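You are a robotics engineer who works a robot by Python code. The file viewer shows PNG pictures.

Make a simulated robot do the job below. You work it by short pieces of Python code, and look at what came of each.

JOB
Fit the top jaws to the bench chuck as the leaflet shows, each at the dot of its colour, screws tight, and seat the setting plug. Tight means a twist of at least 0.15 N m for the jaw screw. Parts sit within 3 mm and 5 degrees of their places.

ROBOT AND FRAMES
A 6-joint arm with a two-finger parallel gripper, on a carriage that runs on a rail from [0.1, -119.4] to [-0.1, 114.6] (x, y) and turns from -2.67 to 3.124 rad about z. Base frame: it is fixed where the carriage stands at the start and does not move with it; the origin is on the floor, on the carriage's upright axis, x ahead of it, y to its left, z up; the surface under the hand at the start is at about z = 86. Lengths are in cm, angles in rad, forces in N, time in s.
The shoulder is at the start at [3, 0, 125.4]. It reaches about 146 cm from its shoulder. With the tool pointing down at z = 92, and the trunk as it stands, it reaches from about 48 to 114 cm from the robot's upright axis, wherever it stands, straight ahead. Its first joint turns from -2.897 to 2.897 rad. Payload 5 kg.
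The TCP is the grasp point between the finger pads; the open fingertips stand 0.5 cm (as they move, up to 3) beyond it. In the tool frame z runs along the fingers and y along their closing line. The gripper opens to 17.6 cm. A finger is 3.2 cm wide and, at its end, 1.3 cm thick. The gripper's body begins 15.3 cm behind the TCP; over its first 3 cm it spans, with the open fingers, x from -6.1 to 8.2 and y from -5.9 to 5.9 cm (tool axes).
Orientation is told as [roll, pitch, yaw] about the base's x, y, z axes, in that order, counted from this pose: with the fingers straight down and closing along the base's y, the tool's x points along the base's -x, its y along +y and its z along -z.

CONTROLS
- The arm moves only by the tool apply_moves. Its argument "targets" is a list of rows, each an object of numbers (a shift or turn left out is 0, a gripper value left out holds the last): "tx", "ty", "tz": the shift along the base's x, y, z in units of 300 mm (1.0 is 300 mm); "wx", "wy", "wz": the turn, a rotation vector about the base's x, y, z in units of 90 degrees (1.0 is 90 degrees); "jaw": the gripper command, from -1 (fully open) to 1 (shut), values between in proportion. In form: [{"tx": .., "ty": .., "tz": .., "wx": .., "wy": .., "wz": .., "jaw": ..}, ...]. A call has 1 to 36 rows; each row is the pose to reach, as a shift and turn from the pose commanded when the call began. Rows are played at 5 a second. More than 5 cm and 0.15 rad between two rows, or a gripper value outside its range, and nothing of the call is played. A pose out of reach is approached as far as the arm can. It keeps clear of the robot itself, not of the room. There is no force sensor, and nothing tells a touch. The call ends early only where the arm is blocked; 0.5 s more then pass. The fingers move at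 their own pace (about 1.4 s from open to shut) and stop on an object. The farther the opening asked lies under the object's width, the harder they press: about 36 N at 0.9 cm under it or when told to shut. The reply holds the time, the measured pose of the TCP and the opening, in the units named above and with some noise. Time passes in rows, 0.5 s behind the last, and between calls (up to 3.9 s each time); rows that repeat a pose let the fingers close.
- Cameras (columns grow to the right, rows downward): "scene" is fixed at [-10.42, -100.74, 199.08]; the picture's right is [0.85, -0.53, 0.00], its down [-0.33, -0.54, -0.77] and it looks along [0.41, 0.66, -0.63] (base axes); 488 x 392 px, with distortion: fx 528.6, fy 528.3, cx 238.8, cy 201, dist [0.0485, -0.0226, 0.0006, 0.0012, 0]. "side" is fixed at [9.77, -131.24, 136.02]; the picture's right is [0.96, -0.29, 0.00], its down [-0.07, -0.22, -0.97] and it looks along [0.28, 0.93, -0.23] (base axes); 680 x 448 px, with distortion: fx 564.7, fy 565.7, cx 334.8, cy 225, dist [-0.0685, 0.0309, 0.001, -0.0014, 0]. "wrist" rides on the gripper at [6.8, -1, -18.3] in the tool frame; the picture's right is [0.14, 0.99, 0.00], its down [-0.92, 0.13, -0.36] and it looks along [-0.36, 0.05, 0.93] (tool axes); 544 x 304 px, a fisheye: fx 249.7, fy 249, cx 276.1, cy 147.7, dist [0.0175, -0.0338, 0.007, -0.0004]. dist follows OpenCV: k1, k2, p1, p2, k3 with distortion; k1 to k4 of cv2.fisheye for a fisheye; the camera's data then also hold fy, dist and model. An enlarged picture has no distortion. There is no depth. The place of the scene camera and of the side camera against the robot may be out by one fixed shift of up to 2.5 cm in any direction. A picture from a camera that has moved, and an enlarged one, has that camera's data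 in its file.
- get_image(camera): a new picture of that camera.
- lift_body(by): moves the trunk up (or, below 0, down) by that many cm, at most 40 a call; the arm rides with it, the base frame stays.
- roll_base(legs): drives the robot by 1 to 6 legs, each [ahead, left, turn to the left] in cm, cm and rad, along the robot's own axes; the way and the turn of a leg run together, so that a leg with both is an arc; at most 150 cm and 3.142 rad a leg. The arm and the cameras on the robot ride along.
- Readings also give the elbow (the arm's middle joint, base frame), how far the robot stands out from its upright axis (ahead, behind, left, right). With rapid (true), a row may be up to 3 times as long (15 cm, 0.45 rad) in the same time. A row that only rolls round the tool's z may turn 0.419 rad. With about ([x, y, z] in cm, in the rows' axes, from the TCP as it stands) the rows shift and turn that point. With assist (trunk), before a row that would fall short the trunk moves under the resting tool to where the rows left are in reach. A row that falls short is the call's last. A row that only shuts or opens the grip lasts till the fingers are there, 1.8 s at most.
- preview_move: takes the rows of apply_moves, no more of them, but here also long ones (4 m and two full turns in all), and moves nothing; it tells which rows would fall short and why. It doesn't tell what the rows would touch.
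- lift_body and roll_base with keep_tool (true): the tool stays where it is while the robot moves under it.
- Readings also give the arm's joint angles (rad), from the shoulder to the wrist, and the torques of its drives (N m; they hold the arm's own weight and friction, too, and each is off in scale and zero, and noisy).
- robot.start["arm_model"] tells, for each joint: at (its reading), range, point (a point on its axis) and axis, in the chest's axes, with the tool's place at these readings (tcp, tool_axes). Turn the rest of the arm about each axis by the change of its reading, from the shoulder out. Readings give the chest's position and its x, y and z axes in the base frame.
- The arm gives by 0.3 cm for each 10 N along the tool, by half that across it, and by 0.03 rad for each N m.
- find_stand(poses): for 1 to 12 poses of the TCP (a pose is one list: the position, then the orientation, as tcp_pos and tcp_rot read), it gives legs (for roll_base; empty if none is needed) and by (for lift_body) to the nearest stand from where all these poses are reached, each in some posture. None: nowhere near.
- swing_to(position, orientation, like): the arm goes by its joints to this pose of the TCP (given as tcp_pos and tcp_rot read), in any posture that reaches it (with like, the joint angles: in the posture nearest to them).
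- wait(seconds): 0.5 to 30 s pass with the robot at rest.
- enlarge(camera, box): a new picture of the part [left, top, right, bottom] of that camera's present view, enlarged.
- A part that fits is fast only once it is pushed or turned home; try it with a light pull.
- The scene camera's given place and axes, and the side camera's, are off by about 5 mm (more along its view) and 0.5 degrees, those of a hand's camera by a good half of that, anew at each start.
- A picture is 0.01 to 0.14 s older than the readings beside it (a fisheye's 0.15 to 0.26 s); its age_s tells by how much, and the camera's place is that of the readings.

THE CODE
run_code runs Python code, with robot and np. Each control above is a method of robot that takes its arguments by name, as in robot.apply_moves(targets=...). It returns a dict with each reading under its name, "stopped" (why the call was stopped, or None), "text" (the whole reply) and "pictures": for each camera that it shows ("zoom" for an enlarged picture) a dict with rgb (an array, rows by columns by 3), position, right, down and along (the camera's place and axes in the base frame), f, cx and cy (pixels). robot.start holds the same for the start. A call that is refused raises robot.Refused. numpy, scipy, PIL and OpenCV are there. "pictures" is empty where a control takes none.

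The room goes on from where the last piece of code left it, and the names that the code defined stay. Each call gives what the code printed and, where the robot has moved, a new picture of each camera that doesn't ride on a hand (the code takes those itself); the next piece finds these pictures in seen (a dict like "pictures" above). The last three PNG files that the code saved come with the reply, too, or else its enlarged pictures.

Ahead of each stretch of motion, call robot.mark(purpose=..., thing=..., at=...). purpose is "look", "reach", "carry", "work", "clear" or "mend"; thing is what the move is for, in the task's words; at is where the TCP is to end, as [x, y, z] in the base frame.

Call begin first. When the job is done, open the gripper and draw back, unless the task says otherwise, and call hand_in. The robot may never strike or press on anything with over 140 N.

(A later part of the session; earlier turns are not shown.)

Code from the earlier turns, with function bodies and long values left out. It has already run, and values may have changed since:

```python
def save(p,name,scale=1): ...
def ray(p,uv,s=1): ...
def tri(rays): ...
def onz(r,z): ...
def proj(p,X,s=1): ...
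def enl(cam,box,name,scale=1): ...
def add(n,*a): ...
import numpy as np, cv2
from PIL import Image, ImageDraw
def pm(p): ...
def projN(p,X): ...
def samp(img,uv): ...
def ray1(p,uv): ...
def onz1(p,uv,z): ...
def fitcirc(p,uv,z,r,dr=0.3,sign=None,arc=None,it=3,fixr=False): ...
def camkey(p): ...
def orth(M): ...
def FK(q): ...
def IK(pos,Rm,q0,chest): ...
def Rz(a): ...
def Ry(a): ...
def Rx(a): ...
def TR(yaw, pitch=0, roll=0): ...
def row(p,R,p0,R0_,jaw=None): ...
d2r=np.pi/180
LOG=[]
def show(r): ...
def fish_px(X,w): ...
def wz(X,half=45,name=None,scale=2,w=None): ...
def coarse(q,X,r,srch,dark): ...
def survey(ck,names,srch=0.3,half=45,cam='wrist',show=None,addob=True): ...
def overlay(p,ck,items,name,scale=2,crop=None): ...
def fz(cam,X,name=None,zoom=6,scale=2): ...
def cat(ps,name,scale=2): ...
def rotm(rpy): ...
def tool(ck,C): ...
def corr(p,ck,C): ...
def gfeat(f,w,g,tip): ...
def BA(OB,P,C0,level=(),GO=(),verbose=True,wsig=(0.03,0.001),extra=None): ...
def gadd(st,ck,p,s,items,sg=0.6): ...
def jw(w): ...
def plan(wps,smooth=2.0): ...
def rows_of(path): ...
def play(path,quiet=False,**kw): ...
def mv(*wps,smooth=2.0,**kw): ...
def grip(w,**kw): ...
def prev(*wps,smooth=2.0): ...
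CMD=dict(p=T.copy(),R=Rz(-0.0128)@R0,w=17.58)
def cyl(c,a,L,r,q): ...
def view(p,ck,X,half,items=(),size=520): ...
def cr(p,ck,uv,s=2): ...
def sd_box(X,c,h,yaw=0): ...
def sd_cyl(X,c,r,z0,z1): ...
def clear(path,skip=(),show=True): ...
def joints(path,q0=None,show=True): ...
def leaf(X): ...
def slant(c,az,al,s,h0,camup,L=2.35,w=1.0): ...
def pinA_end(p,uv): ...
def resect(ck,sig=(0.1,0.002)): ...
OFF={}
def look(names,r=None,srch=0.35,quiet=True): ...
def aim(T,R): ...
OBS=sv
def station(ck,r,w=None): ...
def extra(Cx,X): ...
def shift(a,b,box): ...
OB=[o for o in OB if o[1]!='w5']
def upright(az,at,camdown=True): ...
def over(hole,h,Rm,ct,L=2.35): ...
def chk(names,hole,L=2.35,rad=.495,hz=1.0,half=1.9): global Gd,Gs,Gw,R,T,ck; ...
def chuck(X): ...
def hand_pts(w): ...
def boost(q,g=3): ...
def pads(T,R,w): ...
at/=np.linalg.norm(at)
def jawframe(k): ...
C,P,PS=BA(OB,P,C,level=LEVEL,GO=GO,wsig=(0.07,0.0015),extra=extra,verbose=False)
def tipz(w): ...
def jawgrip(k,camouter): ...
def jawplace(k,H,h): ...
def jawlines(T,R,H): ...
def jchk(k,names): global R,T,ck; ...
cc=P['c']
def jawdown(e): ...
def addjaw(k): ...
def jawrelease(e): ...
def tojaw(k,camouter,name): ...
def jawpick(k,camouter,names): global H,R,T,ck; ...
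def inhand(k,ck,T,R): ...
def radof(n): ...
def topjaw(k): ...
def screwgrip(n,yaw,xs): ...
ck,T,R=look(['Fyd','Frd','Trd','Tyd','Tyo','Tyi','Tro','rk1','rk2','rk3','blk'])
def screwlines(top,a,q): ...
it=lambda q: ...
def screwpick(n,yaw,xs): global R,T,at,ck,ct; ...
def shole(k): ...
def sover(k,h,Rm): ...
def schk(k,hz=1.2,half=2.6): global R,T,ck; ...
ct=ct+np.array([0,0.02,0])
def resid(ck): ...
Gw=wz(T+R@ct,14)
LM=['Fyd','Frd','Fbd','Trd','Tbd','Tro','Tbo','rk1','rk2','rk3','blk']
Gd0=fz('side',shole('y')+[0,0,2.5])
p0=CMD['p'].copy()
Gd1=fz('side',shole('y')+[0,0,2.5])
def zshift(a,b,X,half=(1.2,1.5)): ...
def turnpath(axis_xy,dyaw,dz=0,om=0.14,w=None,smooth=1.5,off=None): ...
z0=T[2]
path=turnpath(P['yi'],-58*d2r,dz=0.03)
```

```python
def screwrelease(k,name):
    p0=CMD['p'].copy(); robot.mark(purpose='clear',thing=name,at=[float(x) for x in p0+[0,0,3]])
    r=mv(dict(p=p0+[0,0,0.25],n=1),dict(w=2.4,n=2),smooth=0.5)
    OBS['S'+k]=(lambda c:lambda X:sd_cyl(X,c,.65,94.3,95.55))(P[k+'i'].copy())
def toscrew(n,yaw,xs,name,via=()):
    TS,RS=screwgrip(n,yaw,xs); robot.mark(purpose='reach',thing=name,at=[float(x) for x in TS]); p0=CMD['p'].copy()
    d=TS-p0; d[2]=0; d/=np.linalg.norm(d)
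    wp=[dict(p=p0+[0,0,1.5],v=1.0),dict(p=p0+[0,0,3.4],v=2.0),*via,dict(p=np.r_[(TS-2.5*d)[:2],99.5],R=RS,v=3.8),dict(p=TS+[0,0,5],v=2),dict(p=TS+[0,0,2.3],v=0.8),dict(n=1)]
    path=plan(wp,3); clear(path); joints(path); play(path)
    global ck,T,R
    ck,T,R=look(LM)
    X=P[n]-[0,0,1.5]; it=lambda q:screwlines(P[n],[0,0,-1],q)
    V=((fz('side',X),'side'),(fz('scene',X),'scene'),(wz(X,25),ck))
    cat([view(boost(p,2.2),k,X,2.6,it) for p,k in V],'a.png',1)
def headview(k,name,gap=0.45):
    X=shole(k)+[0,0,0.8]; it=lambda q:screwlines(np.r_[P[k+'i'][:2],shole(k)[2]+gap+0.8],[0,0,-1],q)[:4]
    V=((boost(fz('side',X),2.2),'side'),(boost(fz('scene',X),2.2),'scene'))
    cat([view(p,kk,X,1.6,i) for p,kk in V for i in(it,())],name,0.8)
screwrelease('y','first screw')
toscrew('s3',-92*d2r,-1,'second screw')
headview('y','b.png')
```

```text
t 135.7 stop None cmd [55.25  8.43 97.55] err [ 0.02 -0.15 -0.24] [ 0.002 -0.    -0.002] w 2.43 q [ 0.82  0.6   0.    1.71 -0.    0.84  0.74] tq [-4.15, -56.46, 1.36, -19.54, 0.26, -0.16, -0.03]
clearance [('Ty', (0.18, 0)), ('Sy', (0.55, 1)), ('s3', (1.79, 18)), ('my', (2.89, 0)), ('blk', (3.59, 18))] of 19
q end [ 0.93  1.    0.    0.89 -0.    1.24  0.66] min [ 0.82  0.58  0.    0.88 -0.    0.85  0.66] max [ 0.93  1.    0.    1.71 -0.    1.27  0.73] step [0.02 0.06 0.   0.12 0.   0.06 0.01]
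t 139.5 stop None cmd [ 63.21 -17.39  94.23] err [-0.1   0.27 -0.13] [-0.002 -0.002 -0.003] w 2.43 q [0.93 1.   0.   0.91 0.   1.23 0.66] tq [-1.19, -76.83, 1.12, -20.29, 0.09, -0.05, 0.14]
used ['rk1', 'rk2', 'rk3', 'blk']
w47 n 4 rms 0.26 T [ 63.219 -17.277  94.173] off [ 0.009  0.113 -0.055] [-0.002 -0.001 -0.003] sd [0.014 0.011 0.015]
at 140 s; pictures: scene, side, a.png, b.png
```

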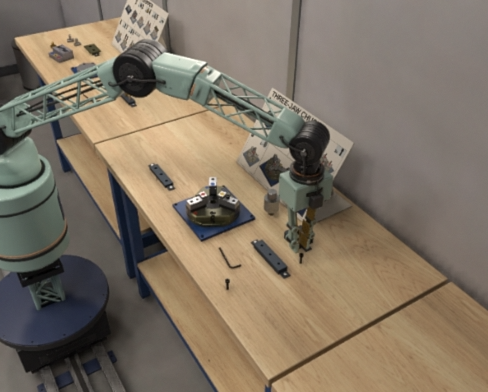

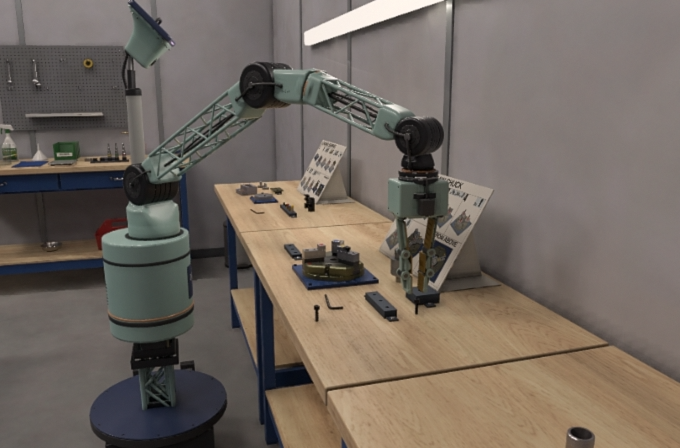

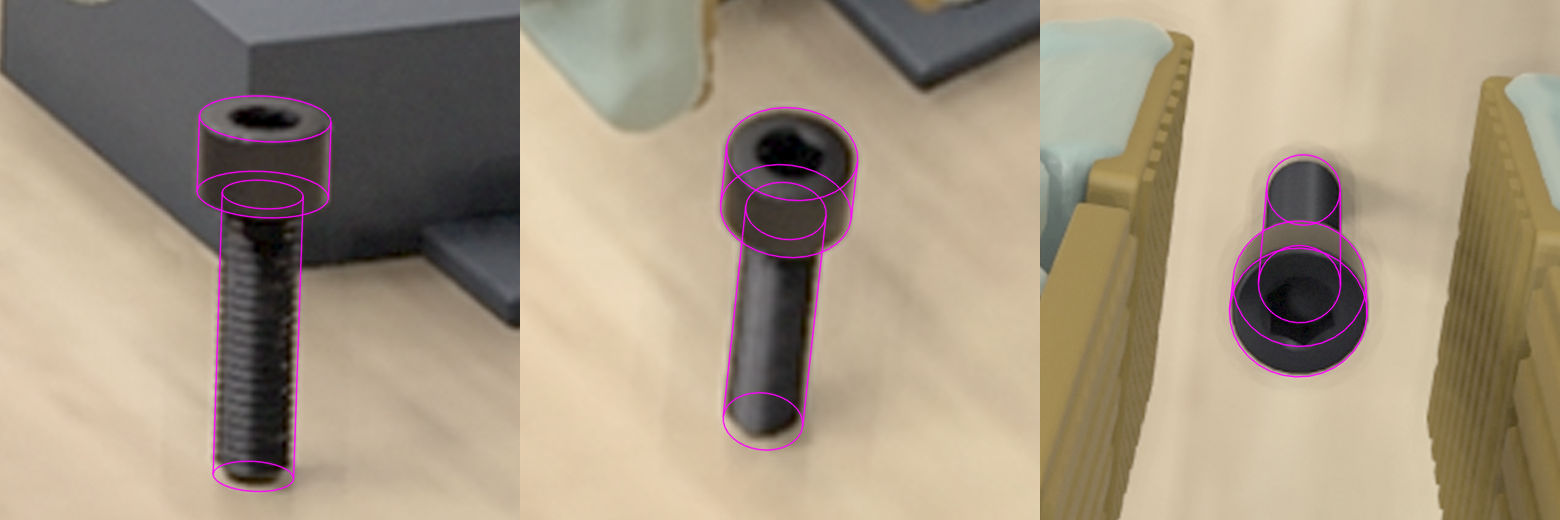

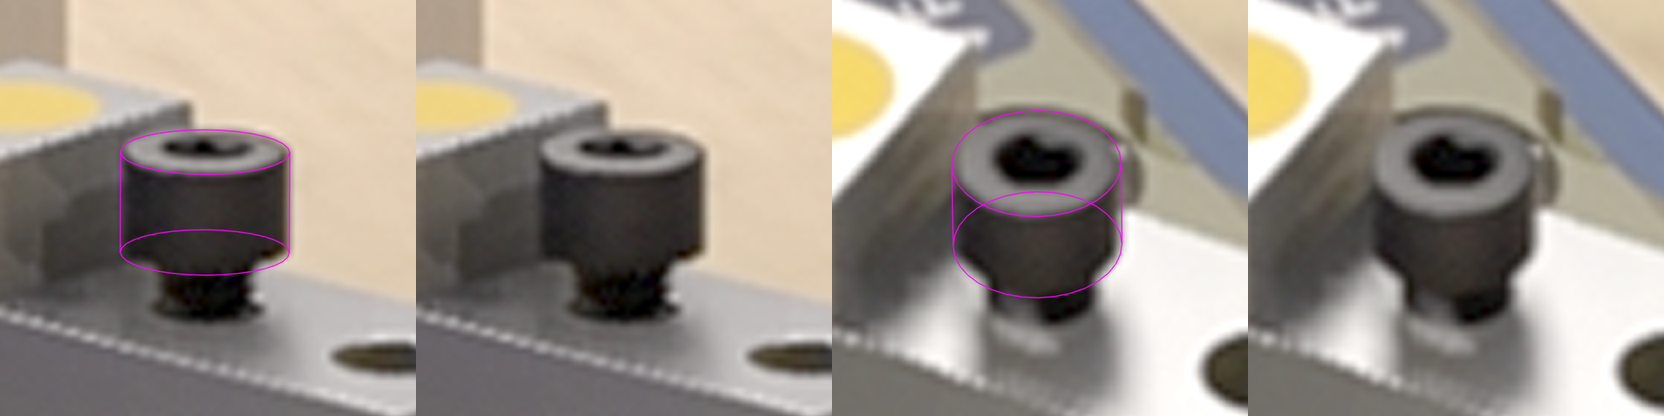

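```python
XO=1.22
screwpick('s3',-92*d2r,-1); Image.open('a.png').save('b.png')
def carryscrew(k,yaw,name,via):
    RH=TR(yaw); TH=sover(k,0.45,RH)
    robot.mark(purpose='carry',thing=name,at=[float(x) for x in sover(k,-2.5,RH)]); p0=CMD['p'].copy()
    d=TH-p0; d[2]=0; d/=np.linalg.norm(d)
    wp=[dict(p=p0+[0,0,1.5],v=1),dict(p=p0+4*d+[0,0,via],v=3.2),dict(p=TH-1.5*d+[0,0,2.3],R=RH,v=3.8),dict(p=TH+[0,0,1.0],v=1),dict(p=TH+[0,0,0.1],v=0.45),dict(n=1)]
    path=plan(wp,2.5); clear(path); print('lowest tip over the chuck',min([(p+R@(ct+at*3.8))[2] for p,R,w in path[:-5] if np.hypot(*(p-cc)[:2])<11])); play(path)
assert abs(LOG[-1]['grip_width']-1.3)<0.1
OBS.pop('s3'); carryscrew('b',-92*d2r,'second screw',10.5)
LM=['Fyd','Frd','Fbd','Trd','Tro','rk1','rk2','rk3','blk']
e=schk('b')
```

```text
t 141.2 stop None cmd [ 63.2  -17.53  91.98] err [-0.06  0.16 -0.07] [-0.004 -0.002 -0.006] w 2.43 q [0.93 1.02 0.   0.92 0.   1.2  0.66] tq [-1.78, -76.47, 2.61, -21.54, 0.59, 0.04, 0.21]
used ['rk1', 'rk2', 'rk3', 'blk']
w48 n 4 rms 0.38 T [ 63.141 -17.486  91.876] off [-0.06   0.047 -0.107] [-0.004 -0.001 -0.006] sd [0.01  0.007 0.014]
to go [0.069 0.066 0.052]
t 141.9 stop None cmd [ 63.2  -17.53  91.98] err [-0.02  0.14 -0.03] [-0.004 -0.002  0.002] w 1.28 q [0.93 1.02 0.   0.92 0.   1.2  0.65] tq [-2.03, -77.29, 2.63, -23.03, 0.43, 0.12, 0.0]
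used ['rk1', 'rk2', 'rk3', 'blk']
w49 n 4 rms 0.27 T [ 63.262 -17.525  91.823] off [ 0.061  0.008 -0.161] [-0.005 -0.001  0.004] sd [0.01  0.007 0.014]
head top in tool [-1.112 -0.063  2.058]
clearance [('Tb', (2.37, 19)), ('blk', (2.49, 0)), ('table', (3.45, 0)), ('rack', (3.88, 0)), ('Sy', (4.42, 11))] of 21
lowest tip over the chuck 96.22567321319934
t 146.4 stop None cmd [ 55.31  20.57 100.7 ] err [ 0.05  0.14 -0.12] [ 0.003 -0.002 -0.005] w 1.28 q [0.7  0.46 0.   1.89 0.   0.79 0.89] tq [-2.73, -47.18, 2.17, -17.59, 0.33, 0.2, -0.22]
used ['Tro', 'Fbd', 'rk1', 'rk2', 'rk3', 'blk']
w50 n 6 rms 0.51 T [ 55.42   20.765 100.598] off [ 0.11   0.199 -0.099] [ 0.002  0.001 -0.005] sd [0.01  0.006 0.018]
tip - hole [0.101 0.212 0.448]
at 146 s; pictures: scene, side, b.png, a.png
```

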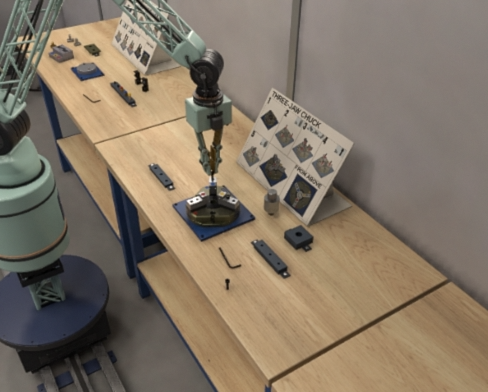

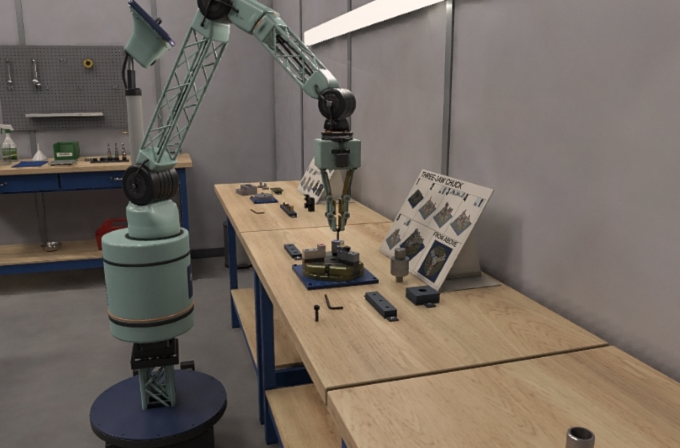

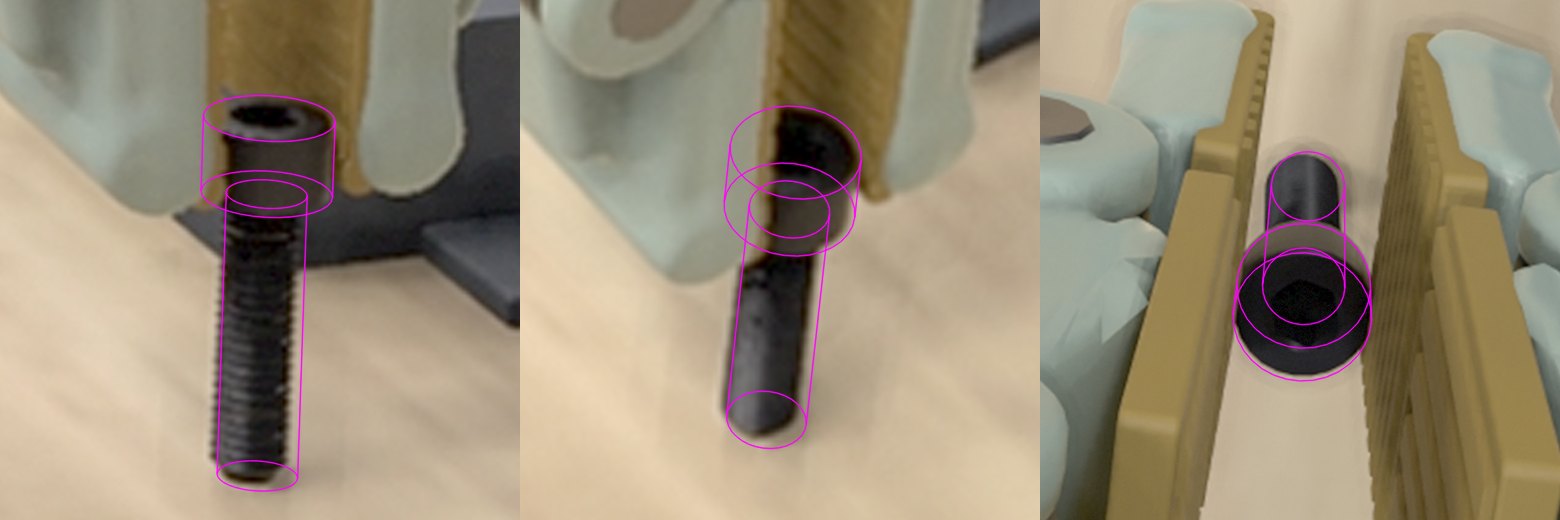

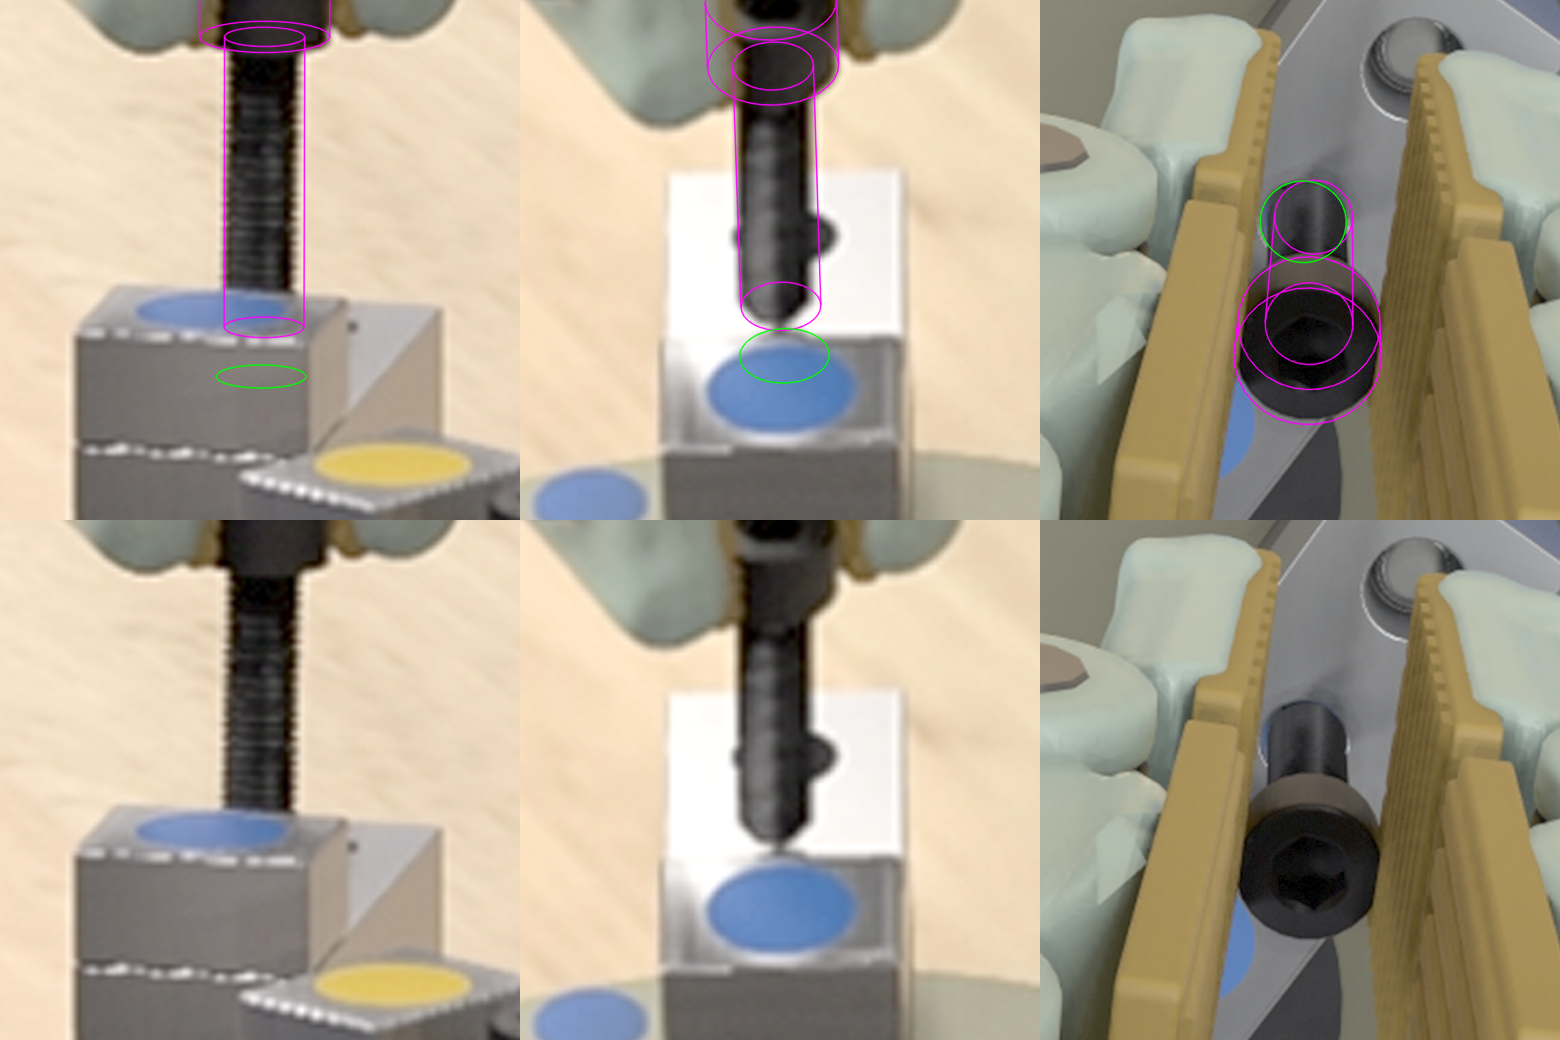

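```python
def tiperr(k):
    global ck,T,R
    ck,T,R=look([n for n in LM+['pk1','pk2','pk3'] if n[:2]!='T'+k]); e=T+R@(ct+at*3.8)-shole(k); print('tip - hole',e); return e
def screwin(k,e):
    r=mv(dict(p=CMD['p']-e+[0,0,0.12],v=0.2),dict(n=0.5),smooth=1); e=tiperr(k)
    assert np.hypot(*e[:2])<0.2
    lat=-e*[0.8,0.8,0]; p0=CMD['p'].copy()
    r=mv(dict(p=p0+lat+[0,0,-0.05],n=1),dict(p=p0+lat+[0,0,-0.7],v=0.25),dict(p=p0+lat+[0,0,-e[2]-2.0],v=0.45),dict(n=0.4),smooth=1.2); e=tiperr(k)
    assert e[2]<-1.8
    lat=-e*[0.7,0.7,0]; p0=CMD['p'].copy()
    r=mv(dict(p=p0+lat+[0,0,-0.1],n=1),dict(p=p0+lat+[0,0,-e[2]-2.5-0.28],v=0.2),dict(n=0.5),smooth=1)
at=at+R.T@np.array([-0.04,0.0,0])/3.8; ct=ct+R.T@np.array([-0.015,0.02,0])
screwin('b',e+[-0.055,0.02,0])
e=schk('b')
```

```text
t 147.4 stop None cmd [ 55.26  20.33 100.37] err [ 0.04  0.02 -0.06] [ 0.003 -0.002 -0.005] w 1.28 q [0.71 0.46 0.   1.89 0.   0.79 0.89] tq [-2.06, -49.53, 3.23, -17.95, 0.54, 0.02, -0.06]
used ['Tro', 'Fbd', 'rk1', 'rk2']
w51 n 4 rms 0.13 T [ 55.364  20.401 100.246] off [ 0.1    0.068 -0.123] [ 0.002  0.    -0.005] sd [0.013 0.007 0.02 ]
tip - hole [-0.007 -0.13   0.096]
t 149.6 stop None cmd [55.27 20.44 98.27] err [ 0.14  0.03 -0.21] [ 0.003 -0.002 -0.005] w 1.28 q [0.7  0.48 0.   1.9  0.   0.75 0.89] tq [-2.77, -47.29, 1.48, -15.98, 0.21, 0.31, -0.06]
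used ['Fyd', 'Tro', 'Fbd', 'rk1', 'rk2', 'blk']
w52 n 6 rms 0.4 T [55.436 20.523 98.179] off [ 0.166  0.086 -0.094] [ 0.     0.001 -0.004] sd [0.007 0.006 0.014]
tip - hole [ 0.059 -0.022 -1.968]
t 151.0 stop None cmd [55.23 20.45 97.46] err [0.13 0.1  0.26] [ 0.003 -0.004 -0.003] w 1.28 q [0.7  0.49 0.   1.91 0.   0.74 0.89] tq [0.16, -44.22, 0.66, -15.8, -0.79, -0.61, 0.04]
used ['Fyd', 'Tro', 'Fbd', 'rk1', 'rk2', 'blk']
w53 n 6 rms 0.64 T [55.323 20.522 97.642] off [0.094 0.07  0.181] [ 0.002 -0.003 -0.004] sd [0.007 0.006 0.014]
tip - hole [-0.032 -0.01  -2.508]
at 151 s; pictures: scene, side, a.png
```

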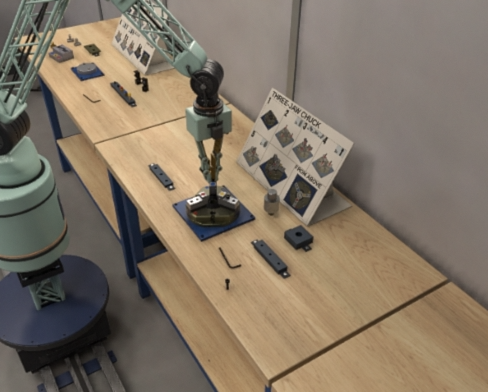

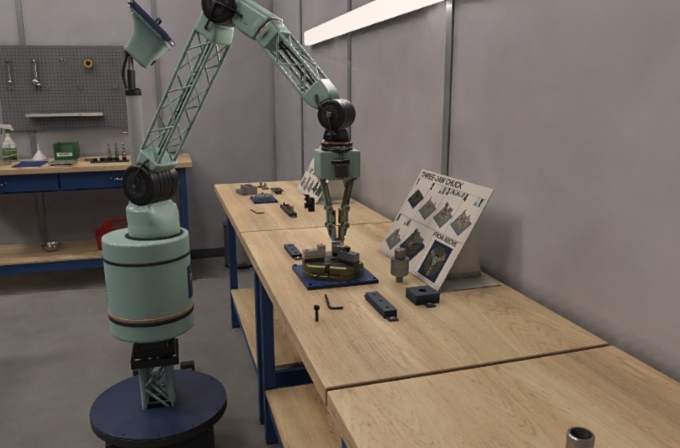

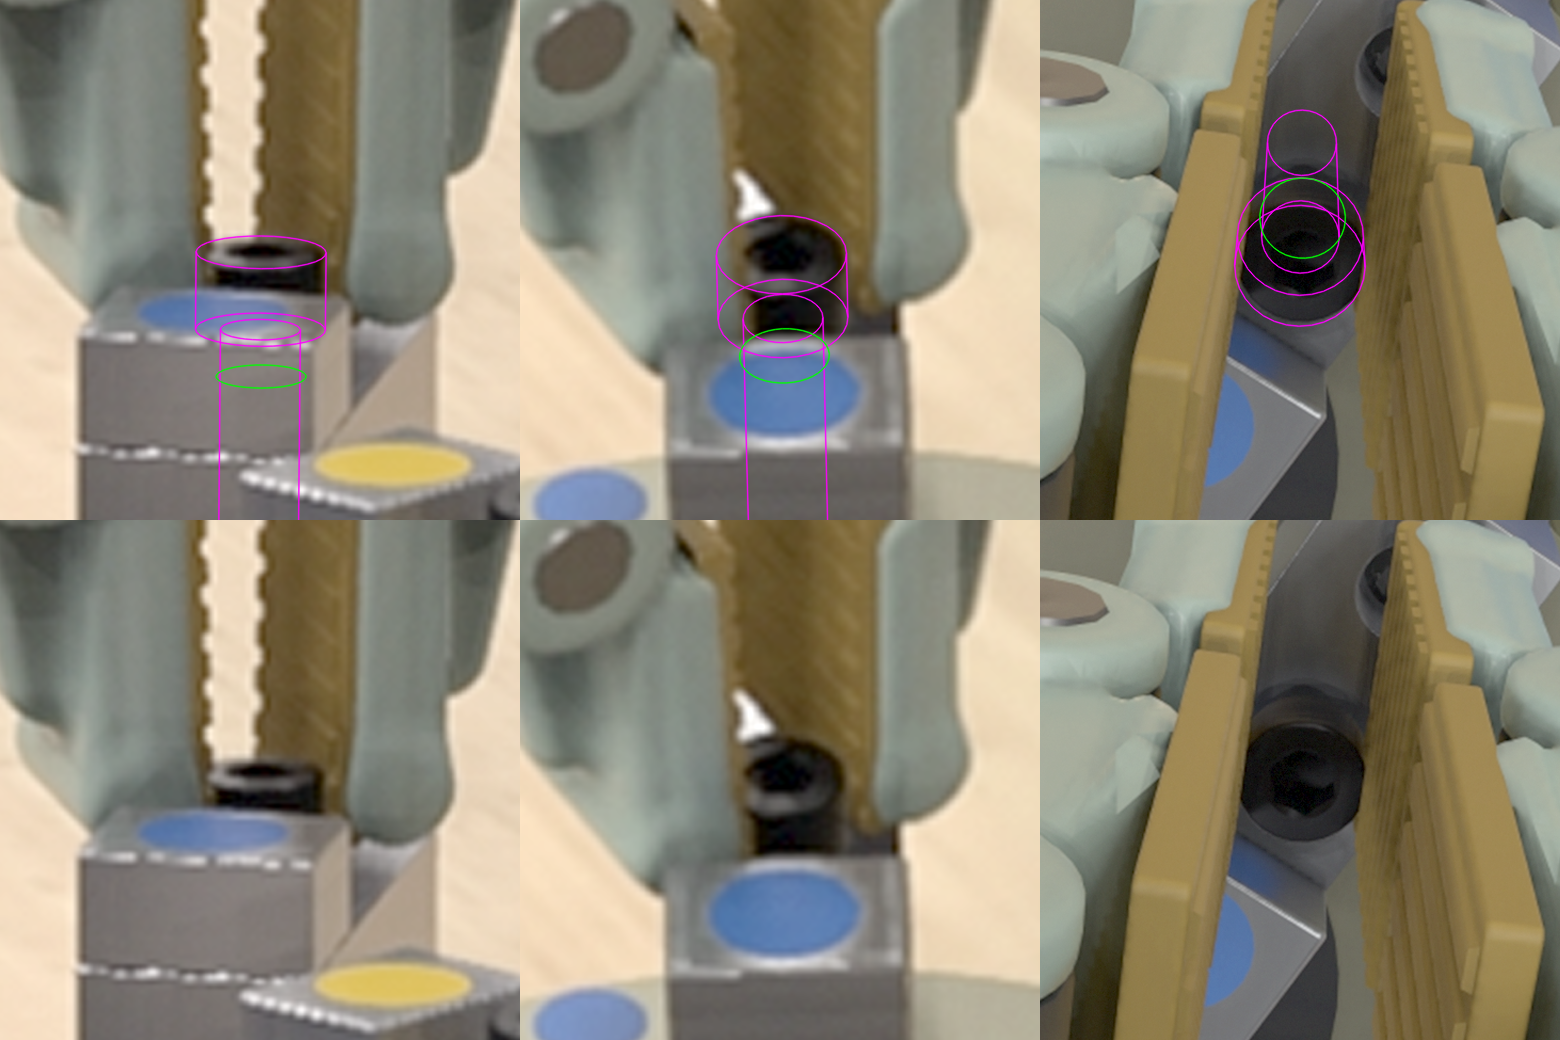

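```python
robot.mark(purpose='work',thing='second screw',at=[float(x) for x in CMD['p']])
z0=T[2]
path=turnpath(P['bi'],-52*d2r,dz=0.0); r=play(path)
e=schk('b'); print('dz',T[2]-z0); Image.open('a.png').save('c.png')
screwrelease('b','second screw')
XO=1.25
toscrew('s1',-20*d2r,-1,'third screw',via=[dict(p=[48,4,100.6],R=TR(-80*d2r),v=3.2)])
headview('b','b.png')
```

```text
t 153.0 stop None cmd [56.03 19.99 97.46] err [0.13 0.09 0.15] [ 0.003 -0.005 -0.001] w 1.28 q [0.7  0.5  0.   1.89 0.01 0.75 1.79] tq [-0.88, -43.62, 0.75, -15.56, -0.92, 0.46, 0.0]
used ['Fyd', 'Trd', 'Tro', 'Fbd', 'blk', 'pk2', 'pk3']
w54 n 7 rms 0.91 T [56.102 20.074 97.611] off [0.069 0.089 0.149] [ 0.001 -0.003  0.02 ] sd [0.01  0.007 0.007]
tip - hole [-0.043  0.023 -2.54 ]
dz -0.031165411251294017
t 154.3 stop None cmd [56.03 19.99 97.71] err [-0.01  0.19 -0.05] [ 0.003  0.001 -0.002] w 2.41 q [0.7  0.5  0.   1.89 0.   0.75 1.8 ] tq [-1.45, -51.58, 0.81, -17.54, 0.55, 0.37, 0.08]
clearance [('Tb', (0.0, 0)), ('Sb', (0.51, 0)), ('s1', (1.78, 26)), ('Ty', (2.48, 8)), ('Tr', (2.54, 7))] of 28
q end [ 1.15  0.77  0.    1.42 -0.    0.96 -0.81] min [ 0.71  0.48  0.    1.41 -0.    0.76 -0.81] max [ 1.15  0.77  0.    1.89 -0.    1.    1.8 ] step [0.03 0.02 0.   0.04 0.   0.02 0.16]
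t 160.1 stop None cmd [ 38.43 -15.61  94.24] err [ 0.07  0.19 -0.15] [-0.001  0.001 -0.002] w 2.41 q [ 1.15  0.77  0.    1.43  0.    0.95 -0.81] tq [-2.71, -65.81, 1.65, -18.99, 0.24, -0.14, 0.39]
used ['Frd', 'Trd', 'Tro', 'rk3']
w55 n 4 rms 0.45 T [ 38.288 -15.547  94.154] off [-0.139  0.062 -0.083] [ 0.001 -0.001 -0.002] sd [0.028 0.033 0.031]
at 160 s; pictures: scene, side, c.png, a.png, b.png
```

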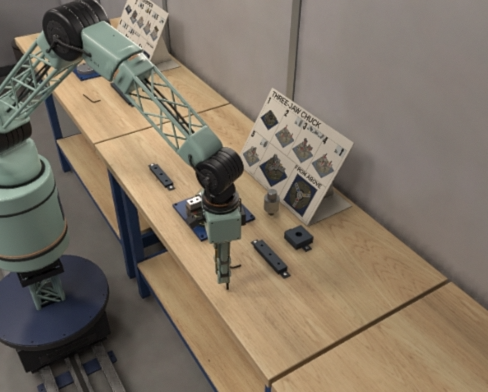

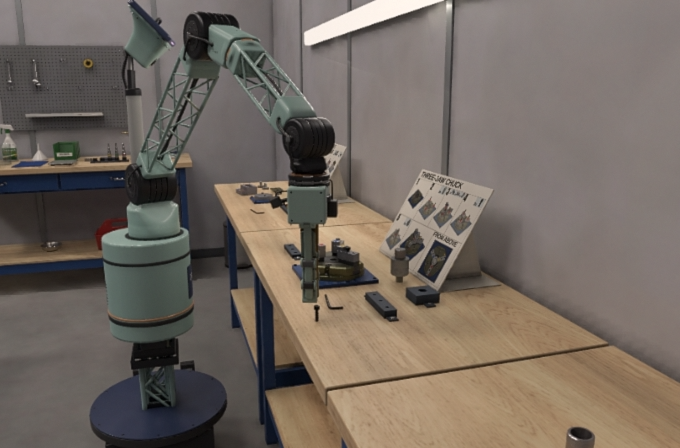

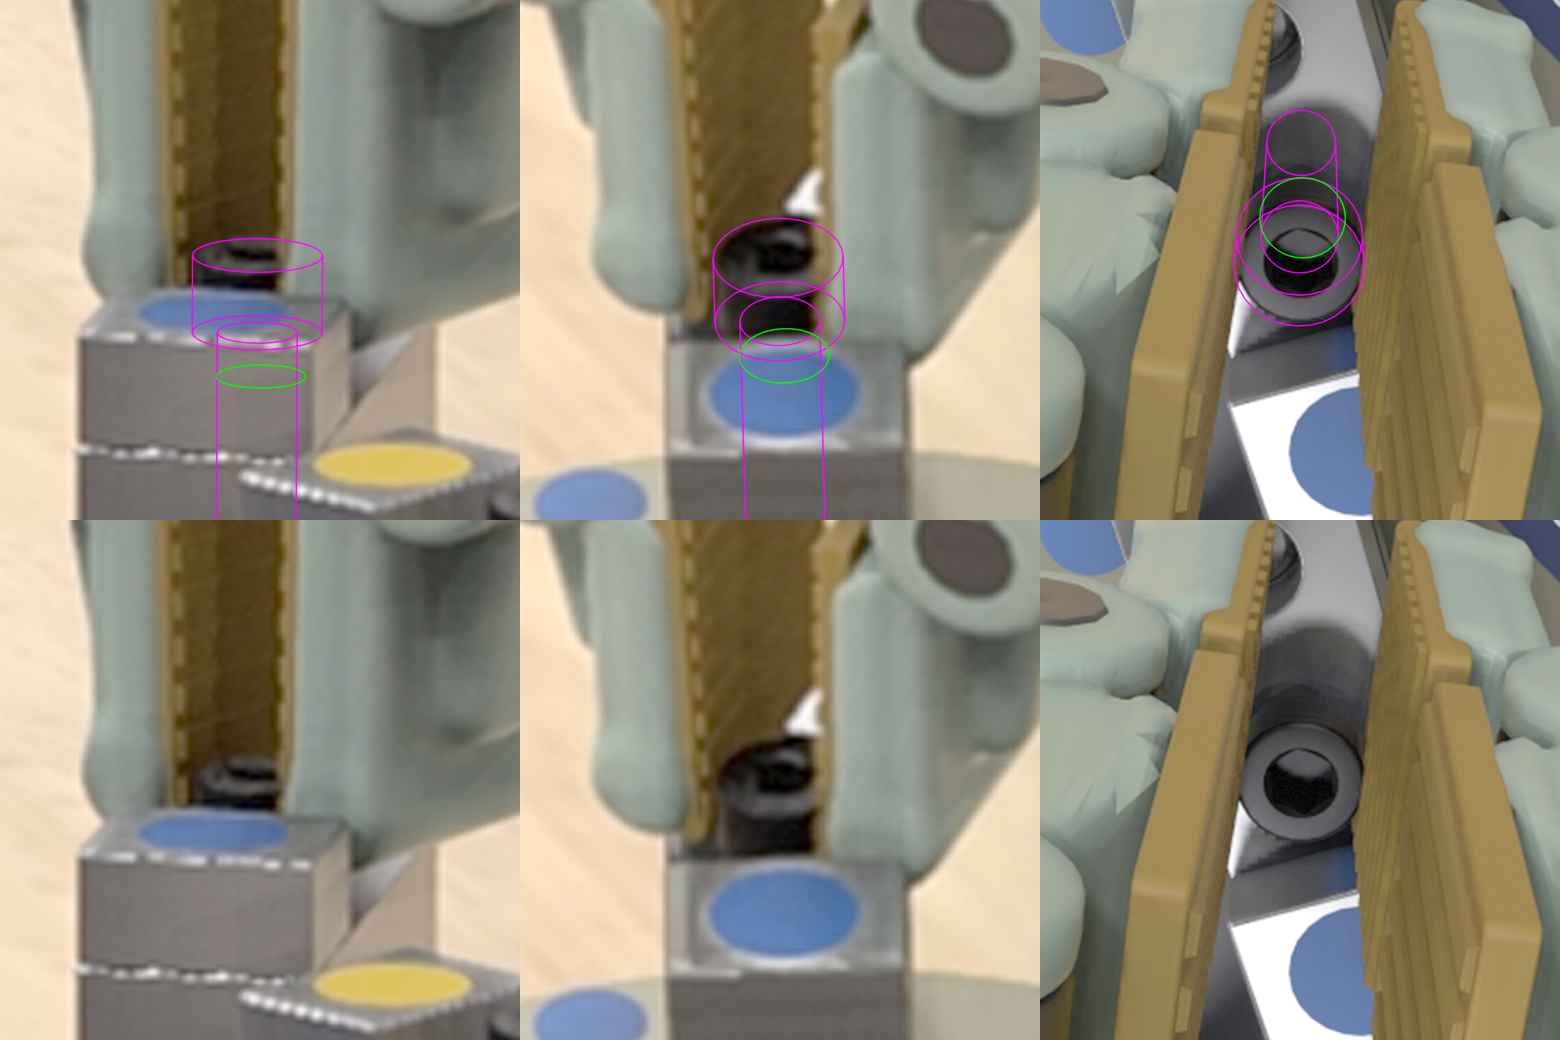

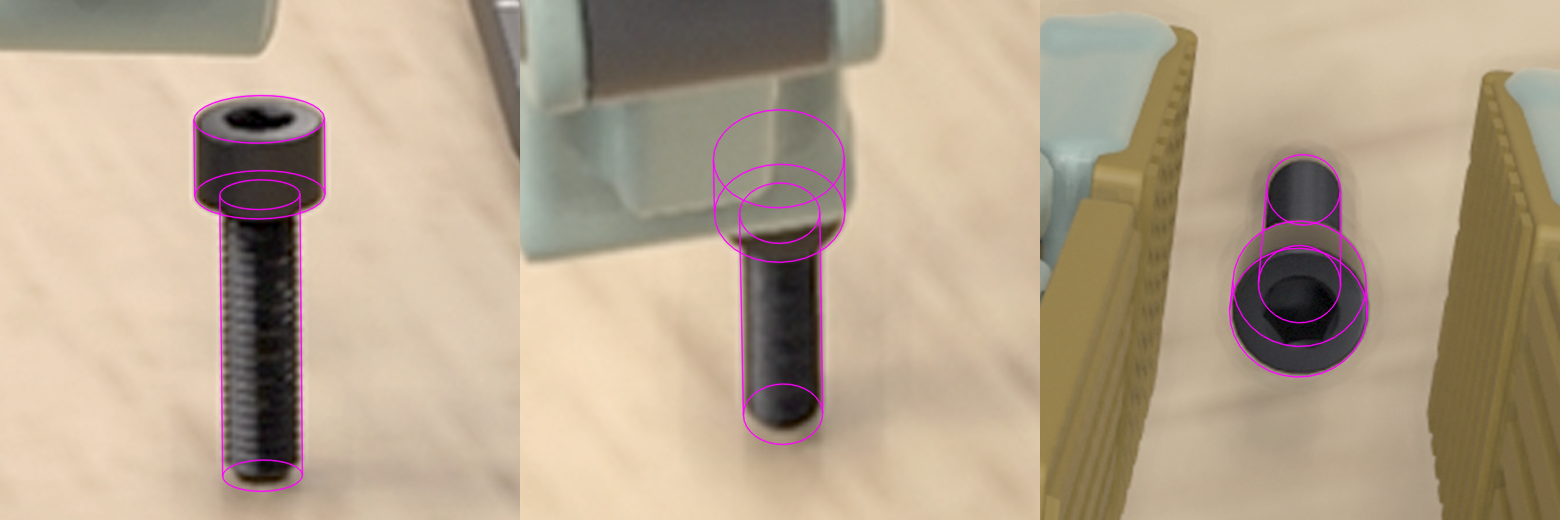

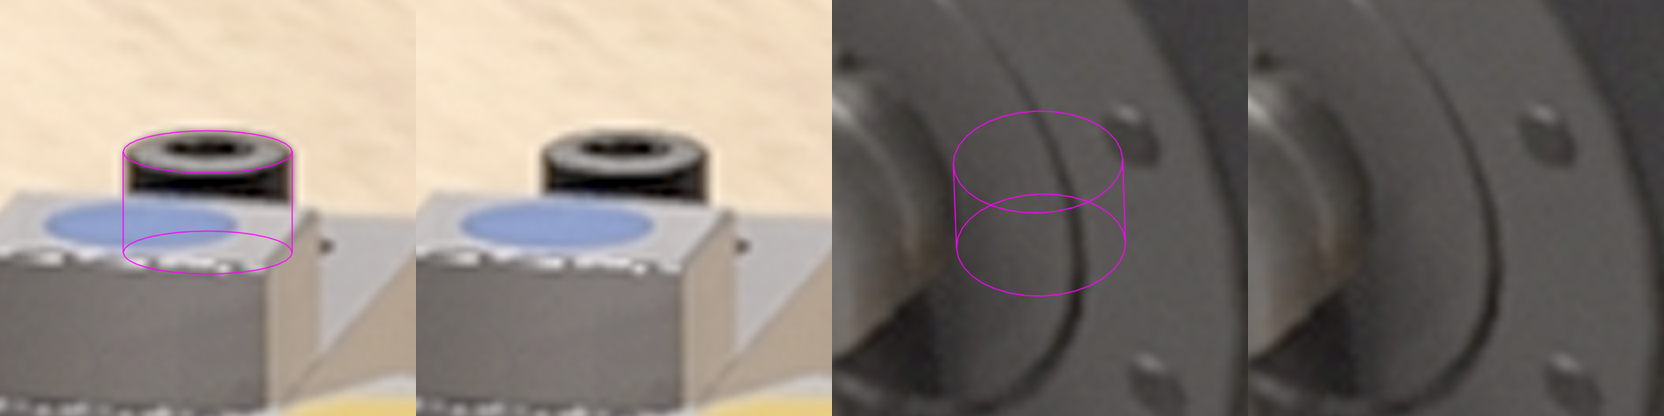

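```python
KW=(wz([45.5,-5,86.3],55),ck); KW2=(wz([46,-10,86.3],25),ck)
cat([boost(KW[0],2.2),boost(KW2[0],2.6)],'c.png',1.4)
LM=['Fyd','Frd','Fbd','Trd','Tro','rk1','rk2','rk3','blk']
screwpick('s1',-20*d2r,-1); Image.open('a.png').save('b.png')
assert abs(LOG[-1]['grip_width']-1.3)<0.1
OBS.pop('s1'); carryscrew('r',25*d2r,'third screw',10.0)
LM=['Fyd','Frd','Fbd','rk1','rk2','rk3','blk']
e=schk('r')
```

```text
t 161.6 stop None cmd [ 38.57 -15.67  92.02] err [-0.02 -0.08 -0.22] [ 0.001 -0.    -0.004] w 2.41 q [ 1.15  0.79  0.    1.43  0.    0.92 -0.81] tq [-2.16, -66.38, 2.09, -21.31, 0.38, 0.09, 0.04]
used ['Frd', 'Trd', 'Tro', 'rk3']
w56 n 4 rms 0.54 T [ 38.54  -15.741  91.852] off [-0.027 -0.069 -0.167] [ 0.002 -0.002 -0.004] sd [0.028 0.031 0.029]
to go [-0.112  0.132  0.084]
t 162.8 stop None cmd [ 38.45 -15.54  92.02] err [ 0.17  0.08 -0.03] [-0.    -0.002 -0.004] w 1.26 q [ 1.15  0.78  0.    1.44  0.    0.92 -0.81] tq [-2.76, -67.62, 1.12, -20.39, 0.32, -0.01, 0.13]
used ['Frd', 'Trd', 'Tro', 'rk3']
w57 n 4 rms 0.52 T [ 38.466 -15.603  91.876] off [ 0.011 -0.063 -0.144] [ 0.001 -0.002 -0.004] sd [0.027 0.031 0.029]
head top in tool [-1.215 -0.018  2.1  ]
clearance [('Tr', (2.43, 18)), ('table', (3.48, 0)), ('Ty', (5.74, 18)), ('mr', (5.89, 18)), ('Tb', (6.57, 18))] of 19
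lowest tip over the chuck 96.16630839730945
t 166.8 stop None cmd [ 45.72  14.08 100.74] err [ 0.03 -0.01 -0.06] [0.002 0.002 0.001] w 1.26 q [ 0.87  0.44  0.    1.93  0.    0.78 -1.32] tq [-1.86, -46.67, 2.15, -17.71, 0.09, -0.12, 0.0]
used ['Frd', 'rk1', 'rk2', 'rk3', 'blk', 'pk1', 'pk2', 'pk3']
w58 n 8 rms 0.18 T [ 45.667  14.083 100.656] off [-0.058  0.002 -0.083] [0.002 0.001 0.   ] sd [0.01  0.007 0.008]
tip - hole [-0.063  0.015  0.467]
at 167 s; pictures: scene, side, c.png, b.png, a.png
```

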